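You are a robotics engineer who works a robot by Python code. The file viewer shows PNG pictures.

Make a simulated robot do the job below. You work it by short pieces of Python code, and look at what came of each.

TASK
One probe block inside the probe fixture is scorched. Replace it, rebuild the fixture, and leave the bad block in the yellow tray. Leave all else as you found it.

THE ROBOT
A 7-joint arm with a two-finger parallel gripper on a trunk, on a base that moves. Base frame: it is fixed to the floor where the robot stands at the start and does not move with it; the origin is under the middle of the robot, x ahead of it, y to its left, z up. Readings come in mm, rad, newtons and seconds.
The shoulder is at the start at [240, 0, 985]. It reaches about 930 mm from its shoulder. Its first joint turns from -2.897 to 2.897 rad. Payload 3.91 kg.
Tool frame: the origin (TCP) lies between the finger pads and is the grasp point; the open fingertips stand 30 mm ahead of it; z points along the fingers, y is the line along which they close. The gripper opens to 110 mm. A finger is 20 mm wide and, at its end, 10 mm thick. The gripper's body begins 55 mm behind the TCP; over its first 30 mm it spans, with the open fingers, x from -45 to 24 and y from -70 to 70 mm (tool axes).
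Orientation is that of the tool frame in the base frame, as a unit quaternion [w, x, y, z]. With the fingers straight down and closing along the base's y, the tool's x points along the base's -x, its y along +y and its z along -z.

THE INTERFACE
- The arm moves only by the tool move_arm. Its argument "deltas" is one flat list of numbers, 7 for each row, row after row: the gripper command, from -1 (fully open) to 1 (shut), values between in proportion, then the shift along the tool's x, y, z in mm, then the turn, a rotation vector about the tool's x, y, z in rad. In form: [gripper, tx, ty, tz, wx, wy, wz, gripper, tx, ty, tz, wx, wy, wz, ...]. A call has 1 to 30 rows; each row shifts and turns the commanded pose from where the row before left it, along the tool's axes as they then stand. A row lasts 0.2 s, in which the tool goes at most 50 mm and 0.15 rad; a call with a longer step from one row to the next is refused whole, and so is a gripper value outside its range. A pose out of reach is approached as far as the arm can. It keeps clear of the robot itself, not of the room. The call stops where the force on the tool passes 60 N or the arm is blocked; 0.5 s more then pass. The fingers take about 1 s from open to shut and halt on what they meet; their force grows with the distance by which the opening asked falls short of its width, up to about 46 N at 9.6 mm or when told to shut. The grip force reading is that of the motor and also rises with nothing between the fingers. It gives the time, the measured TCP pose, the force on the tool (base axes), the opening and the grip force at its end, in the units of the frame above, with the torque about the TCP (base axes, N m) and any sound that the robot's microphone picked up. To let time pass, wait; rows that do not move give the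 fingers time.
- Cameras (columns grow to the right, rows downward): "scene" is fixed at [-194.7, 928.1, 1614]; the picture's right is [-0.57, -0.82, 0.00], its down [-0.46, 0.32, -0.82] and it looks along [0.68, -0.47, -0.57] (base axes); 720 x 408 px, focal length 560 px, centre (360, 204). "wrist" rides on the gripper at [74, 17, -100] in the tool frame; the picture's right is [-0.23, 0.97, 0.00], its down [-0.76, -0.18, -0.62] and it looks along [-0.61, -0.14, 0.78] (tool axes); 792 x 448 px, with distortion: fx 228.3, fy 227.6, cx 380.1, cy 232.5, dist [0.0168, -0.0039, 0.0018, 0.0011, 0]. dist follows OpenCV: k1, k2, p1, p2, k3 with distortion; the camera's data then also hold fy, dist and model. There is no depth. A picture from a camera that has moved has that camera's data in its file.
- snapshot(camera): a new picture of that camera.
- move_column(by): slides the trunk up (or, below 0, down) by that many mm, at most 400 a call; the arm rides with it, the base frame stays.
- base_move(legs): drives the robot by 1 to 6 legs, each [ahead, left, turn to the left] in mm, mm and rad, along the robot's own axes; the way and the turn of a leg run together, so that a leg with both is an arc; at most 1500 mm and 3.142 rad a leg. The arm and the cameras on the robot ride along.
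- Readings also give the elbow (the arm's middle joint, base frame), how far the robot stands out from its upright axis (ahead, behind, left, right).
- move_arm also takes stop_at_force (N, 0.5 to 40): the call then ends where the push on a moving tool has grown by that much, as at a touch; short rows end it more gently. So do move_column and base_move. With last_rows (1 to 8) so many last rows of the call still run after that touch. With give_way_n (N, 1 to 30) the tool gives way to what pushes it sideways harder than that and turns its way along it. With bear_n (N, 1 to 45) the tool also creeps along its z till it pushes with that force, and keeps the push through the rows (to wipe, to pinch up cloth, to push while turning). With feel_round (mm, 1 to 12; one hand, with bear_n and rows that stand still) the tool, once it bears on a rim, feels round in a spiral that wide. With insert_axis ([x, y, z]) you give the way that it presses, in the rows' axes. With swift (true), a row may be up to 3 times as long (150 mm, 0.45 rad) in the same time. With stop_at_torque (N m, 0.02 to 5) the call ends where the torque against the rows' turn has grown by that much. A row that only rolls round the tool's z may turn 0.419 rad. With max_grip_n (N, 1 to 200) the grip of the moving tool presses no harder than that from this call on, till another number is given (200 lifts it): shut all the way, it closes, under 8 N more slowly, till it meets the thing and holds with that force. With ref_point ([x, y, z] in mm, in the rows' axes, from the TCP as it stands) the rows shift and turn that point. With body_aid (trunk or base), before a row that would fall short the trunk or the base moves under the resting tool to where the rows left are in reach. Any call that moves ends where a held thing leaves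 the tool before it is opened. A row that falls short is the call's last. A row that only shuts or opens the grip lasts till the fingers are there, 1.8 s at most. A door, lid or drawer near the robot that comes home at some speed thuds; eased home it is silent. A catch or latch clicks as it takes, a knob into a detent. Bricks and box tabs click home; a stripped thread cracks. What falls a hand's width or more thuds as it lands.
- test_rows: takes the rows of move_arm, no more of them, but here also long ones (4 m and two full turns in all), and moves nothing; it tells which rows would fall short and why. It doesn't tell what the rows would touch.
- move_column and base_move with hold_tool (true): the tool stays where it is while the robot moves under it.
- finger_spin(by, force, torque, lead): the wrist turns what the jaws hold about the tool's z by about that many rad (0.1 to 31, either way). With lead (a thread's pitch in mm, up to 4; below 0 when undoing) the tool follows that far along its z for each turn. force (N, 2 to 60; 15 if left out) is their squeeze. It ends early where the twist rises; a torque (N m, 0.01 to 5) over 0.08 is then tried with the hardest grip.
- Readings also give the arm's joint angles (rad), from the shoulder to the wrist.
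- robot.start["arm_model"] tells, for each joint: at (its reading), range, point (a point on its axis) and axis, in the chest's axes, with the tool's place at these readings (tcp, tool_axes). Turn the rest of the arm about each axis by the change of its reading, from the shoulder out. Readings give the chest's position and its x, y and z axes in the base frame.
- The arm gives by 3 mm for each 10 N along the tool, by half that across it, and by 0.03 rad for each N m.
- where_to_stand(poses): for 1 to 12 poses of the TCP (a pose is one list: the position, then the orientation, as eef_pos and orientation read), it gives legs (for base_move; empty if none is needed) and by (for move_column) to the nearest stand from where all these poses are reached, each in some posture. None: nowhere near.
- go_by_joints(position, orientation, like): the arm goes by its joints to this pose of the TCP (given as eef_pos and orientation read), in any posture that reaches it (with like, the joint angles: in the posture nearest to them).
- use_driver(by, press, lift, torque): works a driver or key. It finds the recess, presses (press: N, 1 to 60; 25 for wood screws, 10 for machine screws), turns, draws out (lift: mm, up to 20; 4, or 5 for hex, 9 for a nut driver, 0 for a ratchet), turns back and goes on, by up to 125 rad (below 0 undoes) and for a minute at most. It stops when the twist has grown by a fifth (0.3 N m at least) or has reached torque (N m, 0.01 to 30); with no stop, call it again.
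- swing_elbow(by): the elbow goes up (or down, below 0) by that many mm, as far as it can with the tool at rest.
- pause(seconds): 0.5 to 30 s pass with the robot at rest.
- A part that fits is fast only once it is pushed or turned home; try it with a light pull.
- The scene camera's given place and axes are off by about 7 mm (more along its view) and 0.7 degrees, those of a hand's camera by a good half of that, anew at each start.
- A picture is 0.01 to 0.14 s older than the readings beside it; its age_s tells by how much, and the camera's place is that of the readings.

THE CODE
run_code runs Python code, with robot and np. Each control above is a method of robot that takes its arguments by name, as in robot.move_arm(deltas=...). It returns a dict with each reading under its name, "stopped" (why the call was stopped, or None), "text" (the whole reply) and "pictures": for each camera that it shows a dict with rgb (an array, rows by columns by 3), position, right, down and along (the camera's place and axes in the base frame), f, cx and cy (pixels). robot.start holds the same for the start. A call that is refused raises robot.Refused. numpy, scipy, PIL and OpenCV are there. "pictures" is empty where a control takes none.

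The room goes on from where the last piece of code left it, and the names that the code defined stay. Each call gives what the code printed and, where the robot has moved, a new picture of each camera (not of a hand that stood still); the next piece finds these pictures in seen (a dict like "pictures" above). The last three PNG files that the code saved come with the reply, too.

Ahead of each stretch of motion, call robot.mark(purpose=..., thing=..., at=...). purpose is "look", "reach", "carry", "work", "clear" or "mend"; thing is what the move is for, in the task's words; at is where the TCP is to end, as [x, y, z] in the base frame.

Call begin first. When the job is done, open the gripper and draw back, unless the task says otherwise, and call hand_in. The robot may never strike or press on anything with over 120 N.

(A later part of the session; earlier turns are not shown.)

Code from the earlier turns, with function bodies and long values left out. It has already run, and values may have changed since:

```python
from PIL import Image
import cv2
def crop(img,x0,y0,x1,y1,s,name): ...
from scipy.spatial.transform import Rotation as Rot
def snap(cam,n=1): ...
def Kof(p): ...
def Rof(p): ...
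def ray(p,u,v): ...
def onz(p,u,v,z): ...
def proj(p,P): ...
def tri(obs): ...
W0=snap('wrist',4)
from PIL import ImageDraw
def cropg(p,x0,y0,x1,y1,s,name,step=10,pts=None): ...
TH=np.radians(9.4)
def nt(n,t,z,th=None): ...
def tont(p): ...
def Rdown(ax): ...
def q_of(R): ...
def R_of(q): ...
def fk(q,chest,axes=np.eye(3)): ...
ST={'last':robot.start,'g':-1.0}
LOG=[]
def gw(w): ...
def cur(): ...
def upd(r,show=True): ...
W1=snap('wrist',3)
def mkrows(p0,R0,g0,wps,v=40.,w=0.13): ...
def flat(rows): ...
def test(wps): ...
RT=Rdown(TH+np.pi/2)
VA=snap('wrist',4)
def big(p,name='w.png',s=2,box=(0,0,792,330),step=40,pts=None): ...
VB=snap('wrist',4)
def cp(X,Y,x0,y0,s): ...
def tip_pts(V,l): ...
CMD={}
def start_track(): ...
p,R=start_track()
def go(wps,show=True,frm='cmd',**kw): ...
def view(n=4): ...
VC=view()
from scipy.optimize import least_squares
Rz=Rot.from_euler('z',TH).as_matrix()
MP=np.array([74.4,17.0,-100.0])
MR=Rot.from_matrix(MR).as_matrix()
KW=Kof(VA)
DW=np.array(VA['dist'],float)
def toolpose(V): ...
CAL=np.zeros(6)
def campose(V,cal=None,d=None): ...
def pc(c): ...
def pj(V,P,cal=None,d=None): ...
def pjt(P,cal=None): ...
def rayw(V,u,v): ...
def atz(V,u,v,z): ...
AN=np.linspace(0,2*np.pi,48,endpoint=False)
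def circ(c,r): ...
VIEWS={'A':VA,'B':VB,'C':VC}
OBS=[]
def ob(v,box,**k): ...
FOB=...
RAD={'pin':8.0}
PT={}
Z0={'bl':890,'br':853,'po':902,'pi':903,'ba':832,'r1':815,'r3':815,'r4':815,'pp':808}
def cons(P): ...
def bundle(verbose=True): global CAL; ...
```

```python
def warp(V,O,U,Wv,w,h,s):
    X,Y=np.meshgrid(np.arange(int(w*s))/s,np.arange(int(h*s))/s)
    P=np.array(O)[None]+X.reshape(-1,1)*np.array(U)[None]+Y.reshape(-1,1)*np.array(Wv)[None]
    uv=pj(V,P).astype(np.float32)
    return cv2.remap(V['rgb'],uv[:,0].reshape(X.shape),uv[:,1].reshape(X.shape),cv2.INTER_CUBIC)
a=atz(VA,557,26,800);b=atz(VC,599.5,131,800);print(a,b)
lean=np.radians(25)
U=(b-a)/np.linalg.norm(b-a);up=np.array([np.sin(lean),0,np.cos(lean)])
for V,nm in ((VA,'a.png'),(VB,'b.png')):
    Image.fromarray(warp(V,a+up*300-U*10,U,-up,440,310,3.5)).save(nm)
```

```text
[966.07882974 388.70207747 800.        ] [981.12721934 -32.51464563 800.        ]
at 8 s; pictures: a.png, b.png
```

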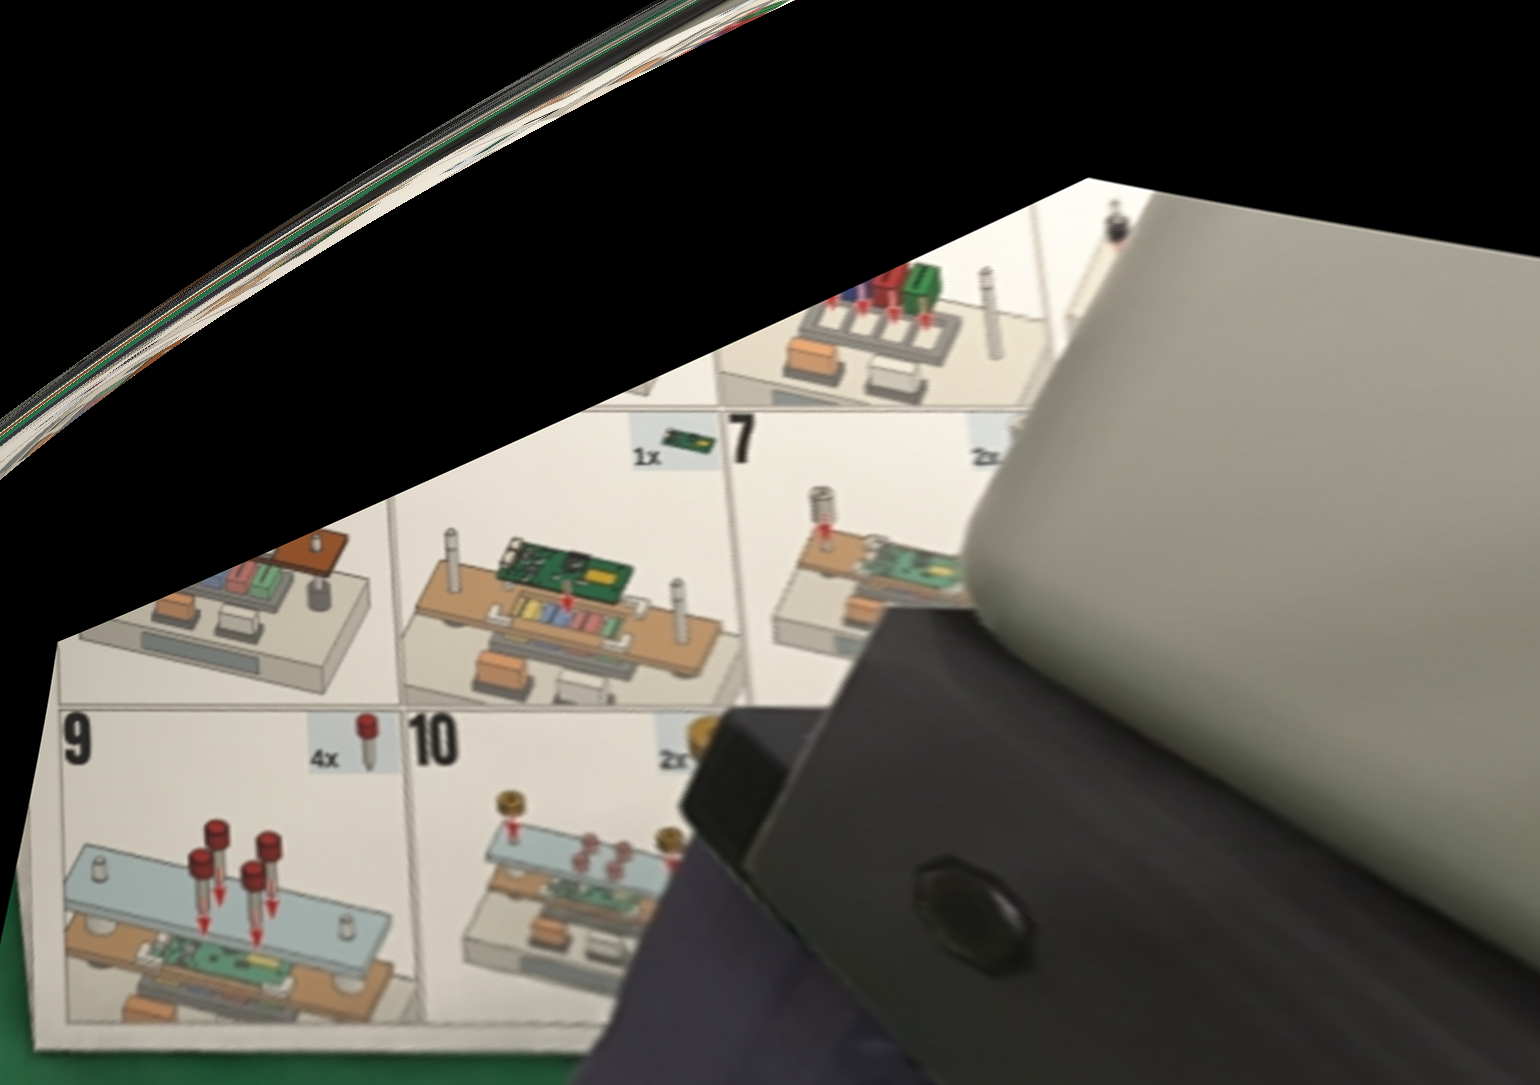

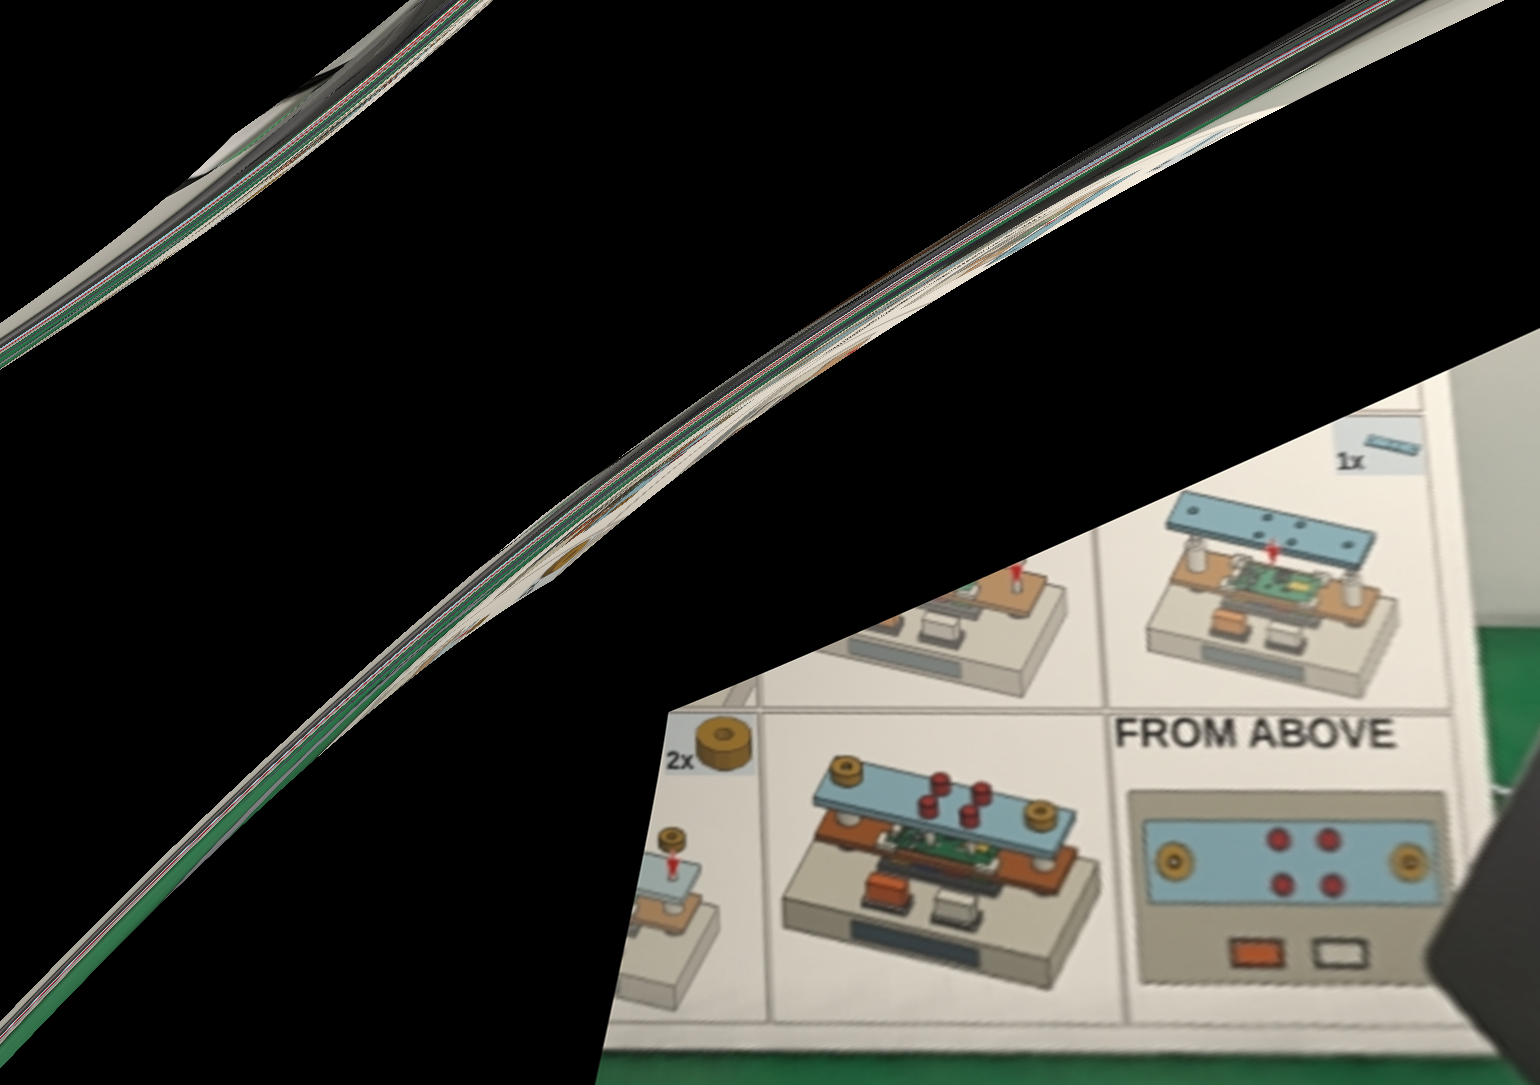

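```python
def top(V,n,t,z,hn,ht,s,step=5,pts=None,circles=None):
    img=warp(V,[n+hn,t+ht,z],[0,-1,0],[-1,0,0],2*ht,2*hn,s)
    im=Image.fromarray(img);d=ImageDraw.Draw(im)
    f=lambda a,b:((t+ht-b)*s,(n+hn-a)*s)
    for b in range(int(np.ceil((t-ht)/step))*step,int(t+ht)+1,step):
        X=f(0,b)[0];d.line([X,0,X,7],fill=(255,255,0));d.text((X-8,8),str(b),fill=(255,255,0))
    for a in range(int(np.ceil((n-hn)/step))*step,int(n+hn)+1,step):
        Y=f(a,0)[1];d.line([0,Y,7,Y],fill=(255,255,0));d.text((9,Y-5),str(a),fill=(255,255,0))
    for q in (pts or []):
        X,Y=f(q[0],q[1]);d.line([X-5,Y,X+5,Y],fill=(255,0,255));d.line([X,Y-5,X,Y+5],fill=(255,0,255))
    for q in (circles or []):
        X,Y=f(q[0],q[1]);R=q[2]*s
        for a in range(0,360,20): d.arc([X-R,Y-R,X+R,Y+R],a,a+8,fill=(255,0,255))
    return im
def row(ims,name):
    W=sum(i.width for i in ims)+5*(len(ims)-1);H=max(i.height for i in ims);o=Image.new('RGB',(W,H));x=0
    for i in ims:o.paste(i,(x,0));x+=i.width+5
    o.save(name)
row([top(VB,746.7,212.3,904,25,25,14,circles=[(746.7,212.3,15),(746.7,212.3,4)]),top(VC,747.6,41.1,904,25,25,14,circles=[(747.6,41.1,15),(747.6,41.1,4)])],'a.png')
top(VA,792,349,808,65,65,8,step=10).save('b.png')
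```

```text
at 8 s; pictures: a.png, b.png
```

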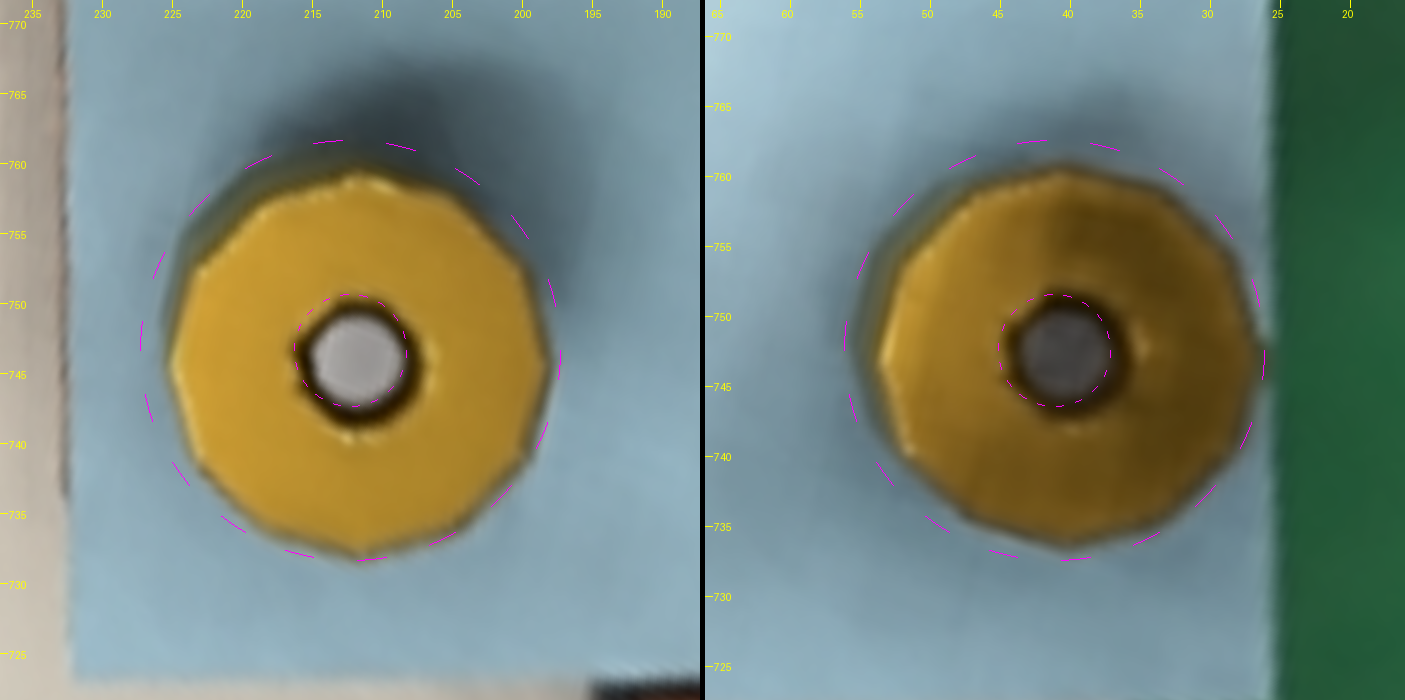

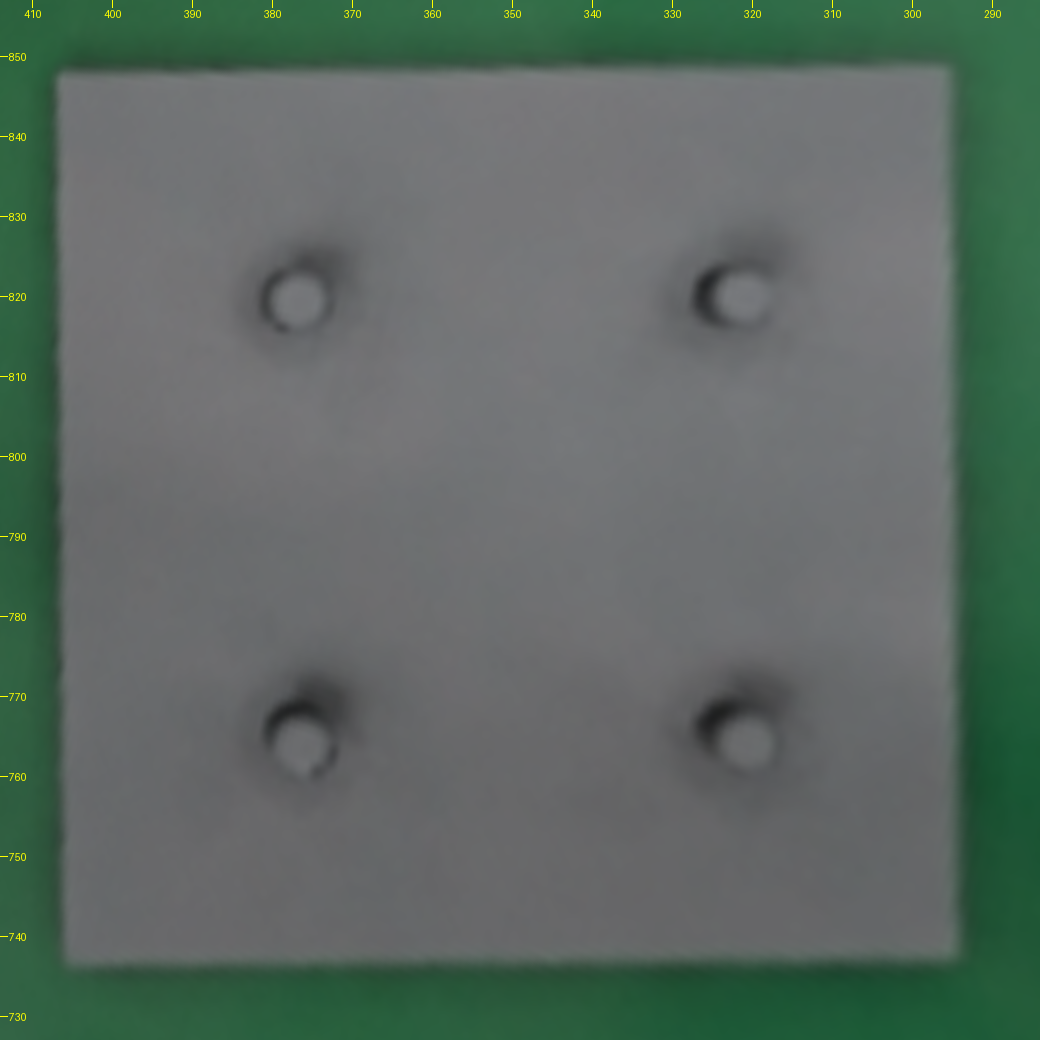

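```python
def RA(deg): return Rdown(TH+np.radians(deg))
robot.mark(purpose='reach',thing='right nut of the probe fixture',at=list(nt(747.5,41,924)))
r=go([dict(p=nt(747.5,41,942),R=RA(75.3),g=gw(42),v=20),dict(p=nt(747.5,41,924),v=9)])
VD=view();print(toolpose(VD)[0])
cropg(VD,270,100,480,280,6,'a.png',10,pj(VD,[PT['postR'],PT['bl_c'],PT['bl_d']]))
```

```text
t 9.7 nt [746.84  42.29 923.8 ] tilt [0.1 2.8] az 75.17 F [0.3, -0.7, 0.5] T [-0.01, 0.0, 0.05] w 42.0 gf 0.0 stop None {}
   err [-0.66  1.29 -0.2 ] [ 2.8 -0.6 -2.3] q [1.531, 1.826, -1.246, 2.269, -1.166, 1.642, -0.681]
[745.92644376  41.78339361 924.06561805]
at 10 s; pictures: scene, wrist, a.png
```

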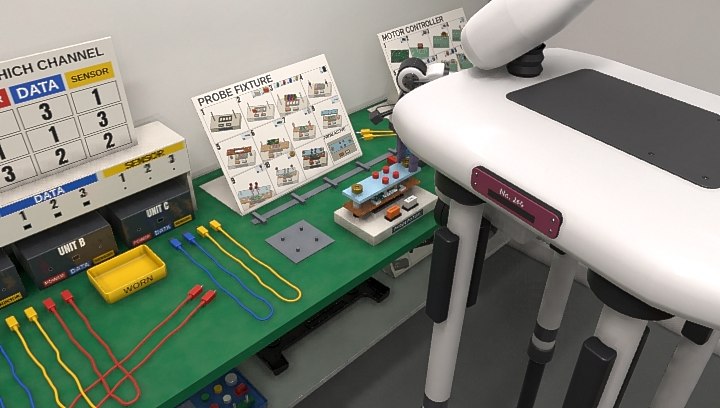

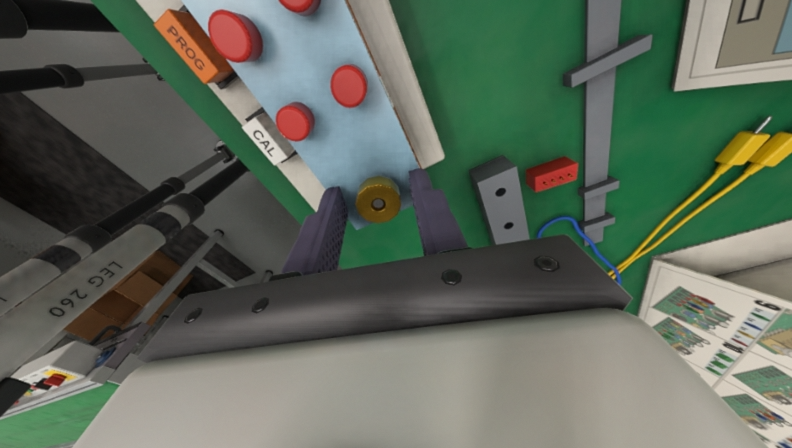

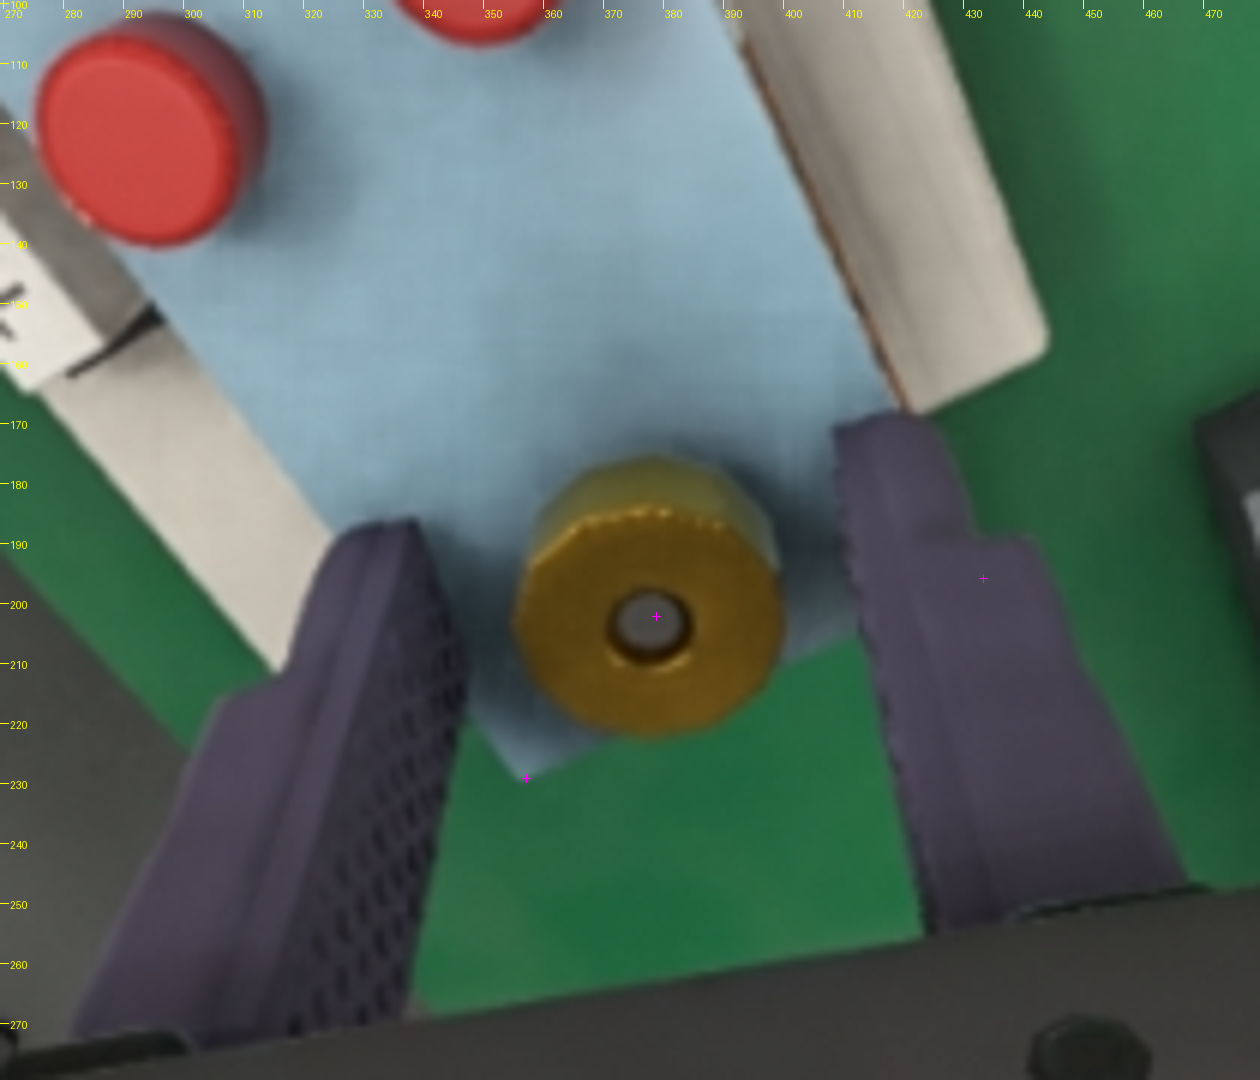

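```python
cropg(VD,195,0,395,150,6,'a.png',10)
cropg(VD,455,20,665,255,6,'b.png',10)
```

```text
at 10 s; pictures: a.png, b.png
```

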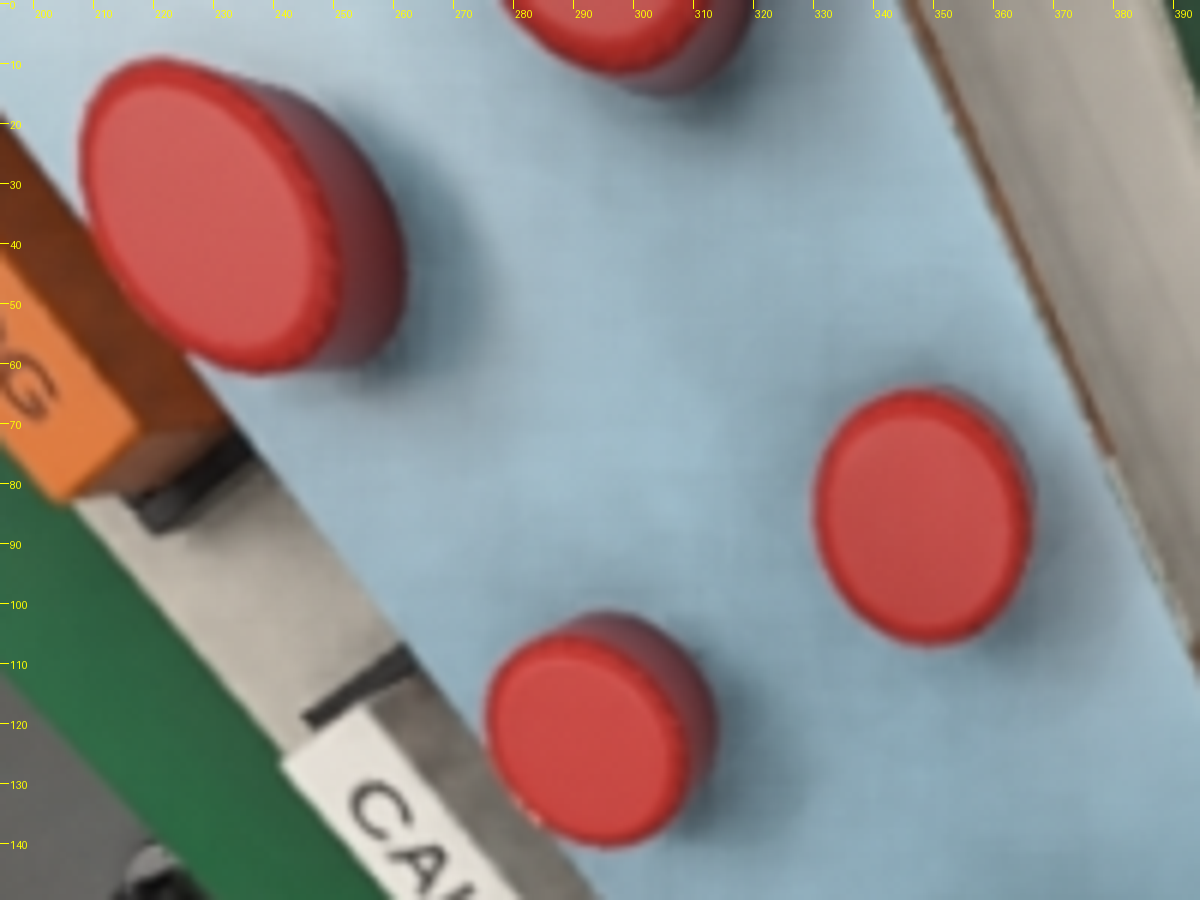

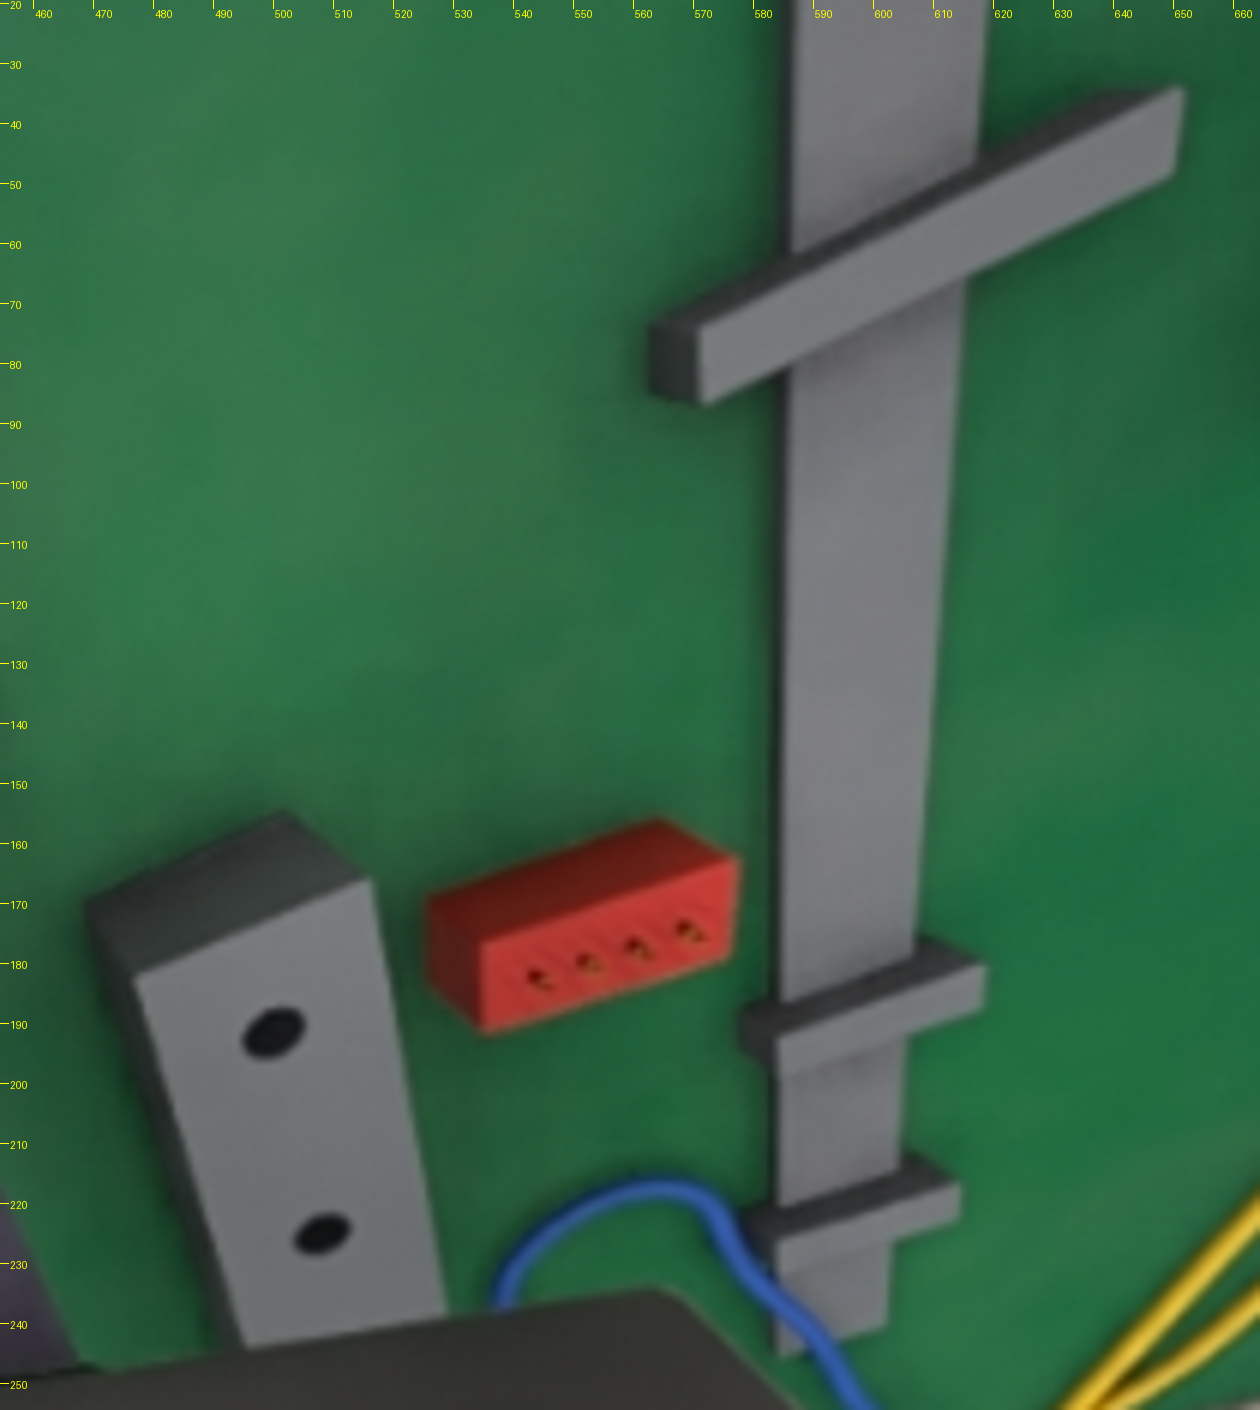

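```python
VIEWS['D']=VD
ob('D',(270,100,6),postR=(650,621),bl_c=(520,783),ba_d=(1053,350))
ob('D',(195,0,6),pinA=(209,216),pinC=(588,740),pinD=(921,518))
ob('D',(455,20,6),r4_b=(1186,85),r4_d=(1174,174),r4_a=(699,326),r4_c=(701,408),ho_a=(133,978),ho_b=(372,876),h1=(273,1032),h2=(322,1233),sp_a=(482,941),sp_b=(741,857),sp_c=(484,1036),sp_d=(731,958),r5_a=(777,1037),r5_b=(987,963),r5_d=(984,1009),r6_a=(777,1240),r6_b=(962,1183),r6_d=(960,1219))
ob('C',(400,60,6),ho_a=(293,646),ho_b=(491,600),h1=(392,725),h2=(396,921),sp_a=(561,694),sp_b=(762,666),sp_c=(551,780),sp_d=(741,755),r5_a=(761,840),r5_b=(916,811),r5_d=(908,849),r6_a=(728,1021),r6_b=(867,1000),r6_d=(860,1030))
FOB+=[(42,1,1,cp(833,427,270,100,6)),(42,1,-1,cp(417,517,270,100,6))]
Z0.update(ho=825,h1=825,h2=825,sp=820,r5=808,r6=808)
cons0=cons
def cons(P):
    r=cons0(P)
    for k in('ho_b','h1','h2'): r.append((P[k][2]-P['ho_a'][2])/.1)
    for k in('sp_b','sp_c','sp_d'): r.append((P[k][2]-P['sp_a'][2])/.2)
    for k in('r5_a','r5_b','r5_d','r6_a','r6_b','r6_d'): r.append((P[k][2]-P['r4_a'][2])/.1)
    return r
import inspect
# pose readings are noisier than first assumed
_src=None
def bundle(verbose=True,only=None):
    global CAL
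    for v,n,uv in OBS:
        if n not in PT: PT[n]=atz(VIEWS[v],*uv,Z0.get(n[:2],850))
    names=list(PT);vn=list(VIEWS)
    x0=np.r_[CAL,10,0,np.concatenate([VIEWS[v].get('d',np.zeros(6)) for v in vn]),np.concatenate([PT[n] for n in names])]
    def unpack(x):
        return x[:6],x[6:8],dict(zip(vn,x[8:8+6*len(vn)].reshape(-1,6))),dict(zip(names,x[8+6*len(vn):].reshape(-1,3)))
    def res(x,parts=False):
        cal,fx,D,P=unpack(x);r=[];cams={v:campose(VIEWS[v],cal,D[v]) for v in vn}
        for v,n,uv in OBS:
            o,R=cams[v]
            if n[:3] in RAD:
                q=pc((circ(P[n],RAD[n[:3]])-o)@R);q=(q.max(0)+q.min(0))/2
            else: q=pc(((P[n]-o)@R)[None])[0]
            r.extend((q-uv)/(0.8 if n[:2]=='ba' else 0.3))
        rf=(pjt([[sx*fx[0],sy*(w/2+fx[1]),30] for w,sx,sy,uv in FOB],cal)-np.array([f[3] for f in FOB])).ravel()/0.4
        rp=np.r_[cal[:3]/4,cal[3:]/7,(fx[0]-10)/1,fx[1]/.3,np.concatenate([np.r_[D[v][:3]/.4,D[v][3:]/.7] for v in vn])]
        if parts: return r,rf,rp,cons(P)
        return np.r_[r,rf,rp,cons(P)]
    s=least_squares(res,x0,loss='soft_l1',f_scale=2,max_nfev=25)
    cal,fx,D,P=unpack(s.x);CAL=cal.copy()
    for v in vn: VIEWS[v]['d']=D[v].copy()
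    PT.update({k:v.copy() for k,v in P.items()})
    cov=np.linalg.pinv(s.jac.T@s.jac);sd=np.sqrt(np.diag(cov))
    print('cal',cal.round(2),'sd',sd[:6].round(2),'finger',fx.round(2),'cost',round(s.cost,1))
    if verbose:
        r,rf,rp,rc=res(s.x,True)
        print('big',[(o[0],o[1],(np.array(r[2*i:2*i+2])).round(1).tolist()) for i,o in enumerate(OBS) if max(map(abs,r[2*i:2*i+2]))>1.5]);print('fing',np.abs(rf*.4).max().round(1),'cons',np.abs(rc).max().round(1))
        for v in vn: print(v,D[v].round(2),(VIEWS[v]['tp'][0]+D[v][:3]).round(2))
        for n,s_ in zip(names,sd[8+6*len(vn):].reshape(-1,3)):
            if only is None or n.startswith(only): print(n,P[n].round(1),s_.round(1))
bundle()
```

```text
cal [-5.95  1.69  0.47  4.24  0.42  0.59] sd [0.5  0.47 0.71 2.98 2.5  1.54] finger [9.85 0.7 ] cost 31.0
big []
fing 0.9 cons 1.1
A [-0.25  0.03  0.1  -0.01 -0.03 -0.11] [798.12 340.49 966.21]
B [-0.5   0.01  0.07  0.14  0.29 -0.  ] [775.85 167.87 963.11]
C [ 0.12 -0.15 -0.14  0.25  0.02 -0.02] [748.3   19.91 965.36]
D [ 0.74  0.11 -0.02 -0.45 -0.24 -0.27] [746.66  41.89 924.04]
bl_a [717.5 232.2 892.3] [0.5 0.5 1. ]
bl_b [775.9 232.6 892.2] [0.4 0.5 1. ]
br_b [775.5 232.5 855.3] [0.4 0.6 1.2]
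postL [746.4 212.6 906.7] [0.5 0.5 1.2]
pinA [730.6 135.1 903.1] [0.4 0.5 0.9]
pinB [763.  135.5 903.2] [0.4 0.6 0.9]
pinC [731.   98.6 903.2] [0.4 0.5 0.9]
pinD [763.2  98.8 903.2] [0.3 0.5 0.9]
ba_c [662.3  10.8 826.7] [1.3 1.3 2.3]
ba_d [797.4  11.9 826.5] [0.7 1.2 2.3]
ba_a [661.  241.6 826.5] [1.4 0.7 2.3]
ba_b [796.1 242.5 826.5] [0.7 0.7 2.4]
postR [747.5  41.3 906.7] [0.4 0.6 1.2]
bl_c [718.5  20.8 892.3] [0.5 0.6 1. ]
bl_d [776.8  21.2 892.2] [0.4 0.6 1. ]
r4_b [953.1  22.  808.9] [0.9 0.8 1.4]
r4_d [953.3  12.5 808.9] [0.9 0.8 1.4]
r4_a [903.4  21.8 808.9] [0.7 0.7 1.4]
r4_c [903.5  12.2 808.9] [0.7 0.8 1.4]
r3_a [902.4 142.5 808.9] [0.7 0.6 1.4]
r3_c [902.6 133.  808.9] [0.7 0.7 1.4]
r3_b [952.2 142.8 808.8] [0.9 0.7 1.4]
r3_d [952.4 133.3 808.9] [0.9 0.7 1.4]
r1_a [900.2 372.1 808.9] [0.6 0.7 1.4]
r1_c [900.4 362.7 808.9] [0.6 0.7 1.4]
r1_b [949.8 372.8 808.8] [0.8 0.7 1.4]
r1_d [950.  363.4 808.9] [0.7 0.7 1.4]
pp_a [733.7 406.  800.9] [1.2 0.7 3.3]
pp_b [849.1 407.1 800.9] [0.7 0.7 3.3]
pp_d [850.1 292.  800.8] [0.6 1.6 3.3]
pp_c [734.7 290.9 800.9] [1.2 1.6 3.3]
ho_a [816.1 -24.1 827.2] [0.6 1.1 1.8]
ho_b [850.5 -23.7 827.2] [0.8 1.1 1.8]
h1 [833.3 -44.  827.2] [0.7 1.2 1.8]
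h2 [833.8 -89.3 827.2] [0.7 1.6 1.8]
sp_a [868.5 -51.3 815.3] [0.9 1.4 2. ]
sp_b [904.6 -54.4 815.4] [1.2 1.4 2. ]
sp_c [867.4 -70.  815.3] [0.9 1.5 2. ]
sp_d [903.4 -72.9 815.3] [1.2 1.5 2. ]
r5_a [914.  -98.9 808.9] [0.9 1.2 1.4]
r5_b [943.9 -98.9 808.9] [1.  1.2 1.4]
r5_d [ 944.3 -108.5  808.9] [1.  1.3 1.4]
r6_a [ 914.4 -149.   808.9] [0.9 1.5 1.4]
r6_b [ 944.1 -149.4  808.9] [1.  1.5 1.4]
r6_d [ 944.4 -158.8  808.9] [1.1 1.5 1.4]
at 10 s; pictures: none, as the robot has not moved
```

```python
r=go([dict(p=nt(748.1,40.5,924),g=1,n=1),dict(n=4)],max_grip_n=25)
robot.mark(purpose='work',thing='right nut of the probe fixture',at=list(nt(748.1,40.5,928)))
r=go([dict(p=nt(748.1,40.5,928),v=1)],stop_at_force=6)
print(r['text'])
V=view();cropg(V,270,100,480,280,6,'a.png',10)
```

```text
t 11.8 nt [746.92  41.57 924.2 ] tilt [0.1 2.8] az 75.17 F [0.8, 0.5, 0.2] T [-0.01, 0.0, -0.03] w 25.2 gf 22.0 stop None {}
   err [-1.18  1.07  0.2 ] [ 2.8 -0.6 -2.3] q [1.529, 1.826, -1.248, 2.265, -1.168, 1.642, -0.682]
t 13.2 nt [746.93  41.67 924.2 ] tilt [0.1 2.8] az 75.09 F [0.1, -0.3, 0.1] T [0.0, -0.02, -0.06] w 25.2 gf 22.2 stop stopped in row 4: the force on the tool changed by as much as was asked; the commanded pose now lies on the row's line, as far along as the tool got {}
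   err [-1.17  1.17 -3.8 ] [ 2.8 -0.6 -3.7] q [1.529, 1.826, -1.248, 2.264, -1.168, 1.644, -0.682]
t: 13.2
eef_pos: [730.1, 163.1, 924.2]
orientation: [-0.001, 0.74, 0.672, 0.001]
ft_force: [0.1, -0.3, 0.1]
ft_torque: [0.0, -0.02, -0.06]
width: 25.2
grasp_force: 22.2
joint angles: [1.529, 1.826, -1.248, 2.264, -1.168, 1.644, -0.682]
elbow: [458.2, -70.3, 1086.0]
joints allow a turn about the tool's z of: [0.698, -2.443]
trunk travel left (down, up): [-502.0, 181.0]
robot x, y, heading: [165.5, 271.3, 0.003]
stands out: [620.0, 340.0, 340.0, 419.0]
chest position: [308.0, 273.8, 987.1]
chest axes: [[1.0, 0.0015, 0.0], [-0.0015, 1.0, 0.0], [0.0, 0.0, 1.0]]
stopped in row 4: the force on the tool changed by as much as was asked; the commanded pose now lies on the row's line, as far along as the tool got
t: 13.2
eef_pos: [730.1, 163.1, 924.2]
orientation: [-0.001, 0.74, 0.672, 0.001]
ft_force: [0.1, -0.3, 0.1]
ft_torque: [0.0, -0.02, -0.06]
width: 25.2
grasp_force: 22.2
joint angles: [1.529, 1.826, -1.248, 2.264, -1.168, 1.644, -0.682]
elbow: [458.2, -70.3, 1086.0]
joints allow a turn about the tool's z of: [0.698, -2.443]
trunk travel left (down, up): [-502.0, 181.0]
robot x, y, heading: [165.5, 271.3, 0.003]
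stands out: [620.0, 340.0, 340.0, 419.0]
chest position: [308.0, 273.8, 987.1]
chest axes: [[1.0, 0.0015, 0.0], [-0.0015, 1.0, 0.0], [0.0, 0.0, 1.0]]
stopped in row 4: the force on the tool changed by as much as was asked; the commanded pose now lies on the row's line, as far along as the tool got
at 13 s; pictures: scene, wrist, a.png
```

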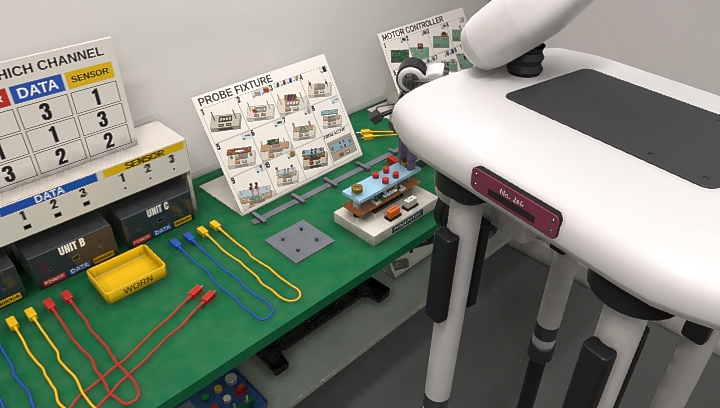

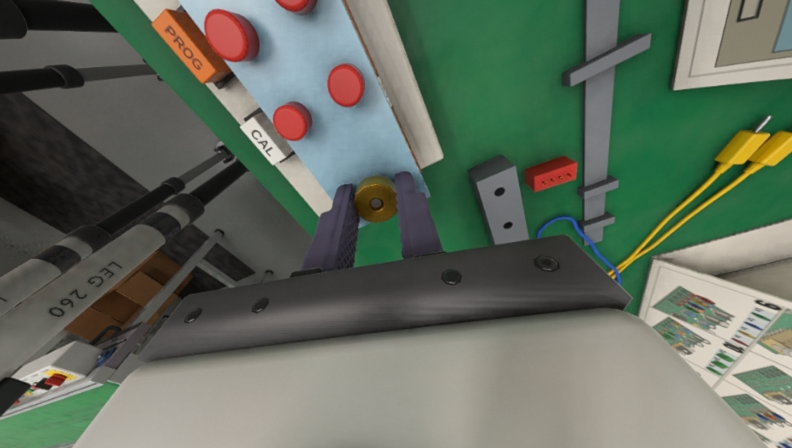

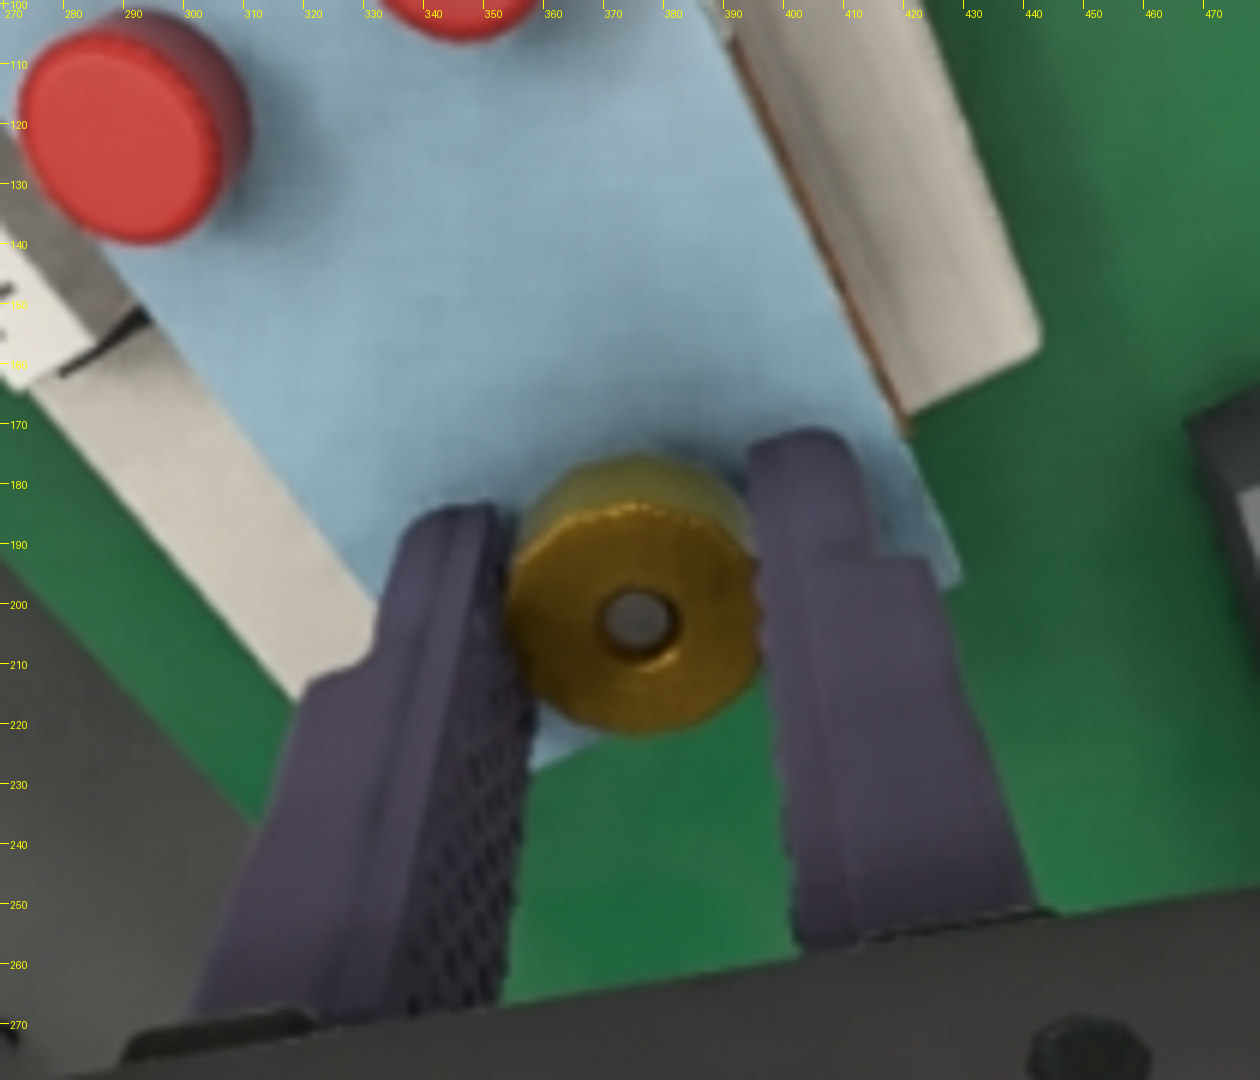

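```python
def go(wps,show=True,**kw):
    p0,R0=CMD['p'],CMD['R']
    rows,p1,R1,g=mkrows(p0,R0,ST['g'],wps)
    assert len(rows)<=30,len(rows)
    r=robot.move_arm(deltas=flat(rows),**kw);ST['g']=g;CMD['p']=p1;CMD['R']=R1
    upd(r,show)
    p,R=cur()
    if r['stopped']:
        import re
        m=re.search(r'row (\d+)',r['stopped']);k=int(m.group(1)) if m else len(rows)
        q,Q=p0.copy(),R0.copy()
        for w_ in rows[:k-1]: q=q+Q@np.array(w_[1:4]);Q=Q@Rot.from_rotvec(w_[4:7]).as_matrix()
        w_=rows[k-1];d=Q@np.array(w_[1:4]);a=np.array(w_[4:7]);ST['g']=w_[0]
        if np.linalg.norm(d)>1e-6: d=d/np.linalg.norm(d);q=q+d*((p-q)@d)
        if np.linalg.norm(a)>1e-6: a=a/np.linalg.norm(a);Q=Q@Rot.from_rotvec(a*(Rot.from_matrix(Q.T@R).as_rotvec()@a)).as_matrix()
        CMD['p'],CMD['R']=q,Q
    if show: print('   err',(tont(p)-tont(CMD['p'])).round(2),(tont(Rot.from_matrix(R@CMD['R'].T).as_rotvec())*1000).round(1),'q',r['joint angles'])
    extra=[l for l in r['text'].split('\n') if l.split(':')[0] not in ('t','eef_pos','orientation','ft_force','ft_torque','width','grasp_force','joint angles','elbow',"joints allow a turn about the tool's z of",'trunk travel left (down, up)','robot x, y, heading','stands out','chest position','chest axes') and not l.startswith('stopped')]
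    if extra: print('   >>',set(extra))
    return r
CMD['p']=nt(748.1,40.5,924.2);CMD['R']=RA(75.3)
robot.mark(purpose='work',thing='right nut of the probe fixture',at=list(CMD['p']))
r=go([dict(R=RA(75.3+30),w=0.05)],stop_at_torque=0.3)
V=view();cropg(V,270,100,480,280,6,'a.png',10)
```

```text
t 15.8 nt [747.15  41.73 924.3 ] tilt [0. 0.] az 105.51 F [0.1, -0.6, -3.6] T [-0.01, 0.03, 0.01] w 25.2 gf 22.0 stop None {}
   err [-0.95  1.23  0.1 ] [0.  0.  3.6] q [1.497, 1.744, -1.213, 2.264, -1.204, 1.726, -1.178]
at 16 s; pictures: scene, wrist, a.png
```

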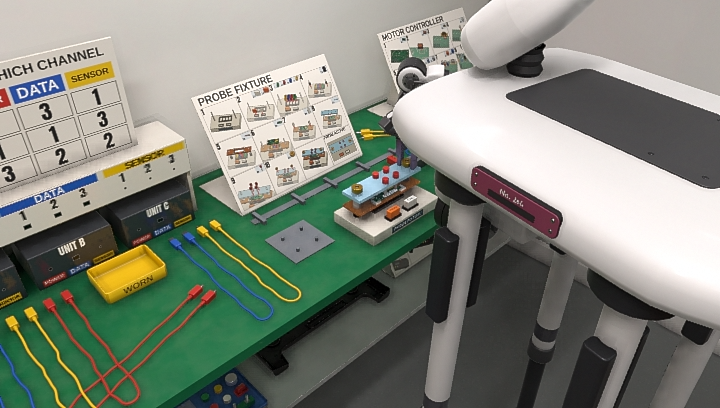

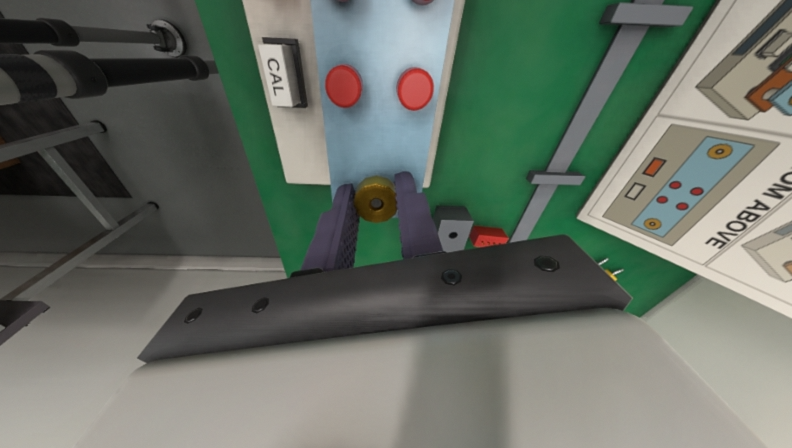

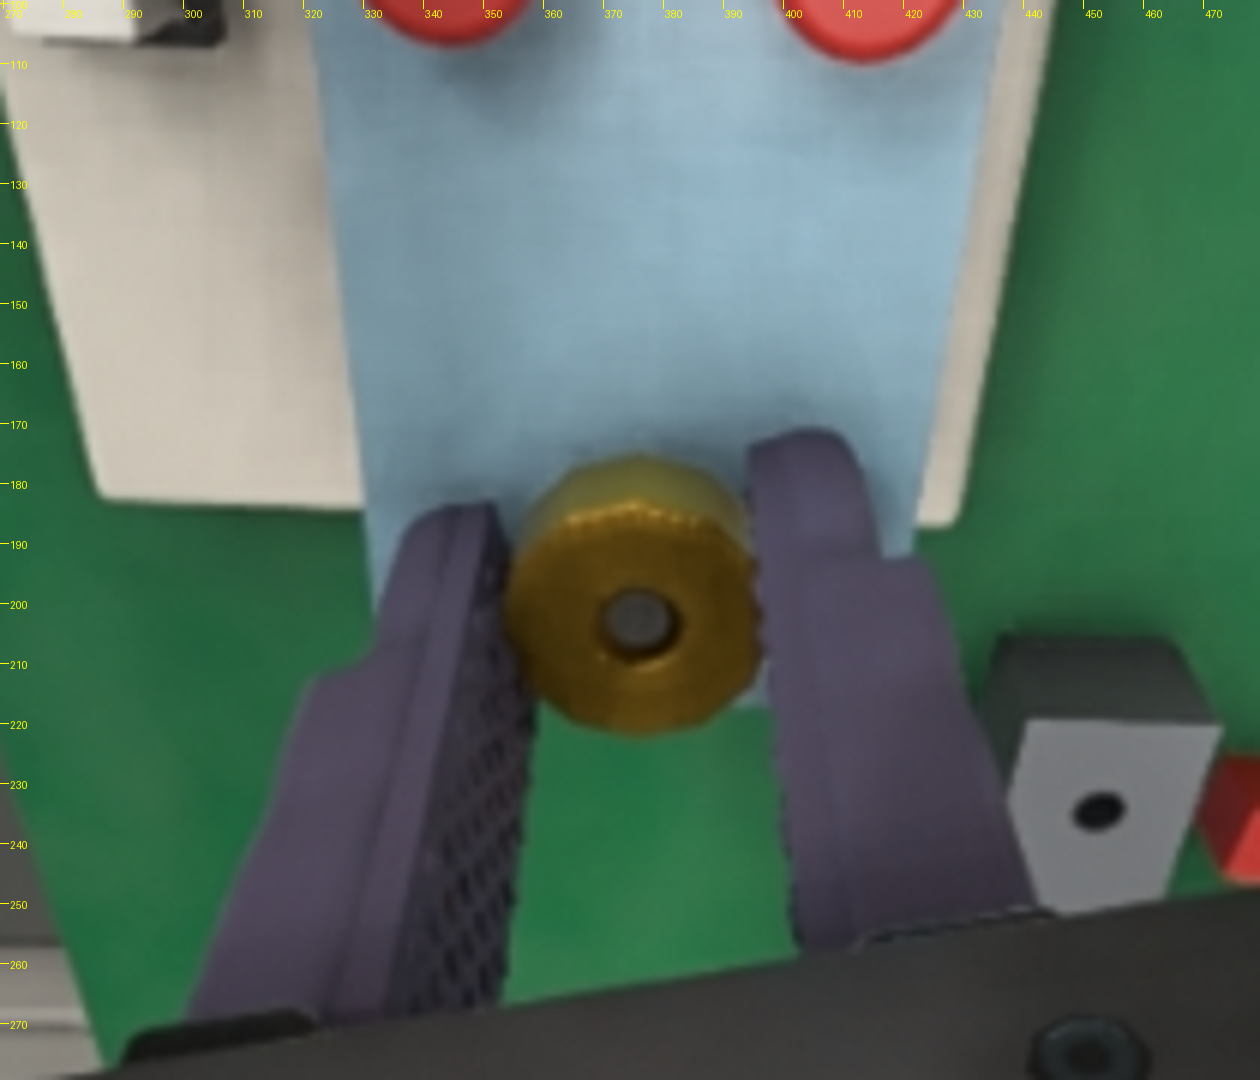

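```python
VE=V
r=upd(robot.finger_spin(by=-6.3,force=15,lead=-1.25));print(r['text'])
V=view();cropg(V,270,100,480,280,6,'a.png',10)
```

```text
t 55.0 nt [746.79  40.78 924.8 ] tilt [-6.2 -5.8] az 166.47 F [-0.6, -0.4, -0.4] T [0.02, -0.05, -0.02] w 39.1 gf 0.2 stop None {}
t: 55.0
eef_pos: [730.1, 162.2, 924.8]
orientation: [-0.003, 0.036, 0.999, -0.003]
ft_force: [-0.6, -0.4, -0.4]
mean force: [-0.13, -0.05, -0.05]
ft_torque: [0.02, -0.05, -0.02]
width: 39.1
grasp_force: 0.2
joint angles: [1.44, 1.628, -1.15, 2.258, -1.248, 1.862, -2.192]
elbow: [490.3, -78.6, 1019.6]
trunk travel left (down, up): [-499.0, 184.0]
robot x, y, heading: [165.5, 271.3, 0.003]
stands out: [615.0, 340.0, 340.0, 418.0]
chest position: [308.8, 273.7, 983.9]
chest axes: [[1.0, 0.0015, 0.0], [-0.0015, 1.0, 0.0], [0.0, 0.0, 1.0]]
fingers rolled: -6.301
strokes: 5
at 55 s; pictures: scene, wrist, a.png
```

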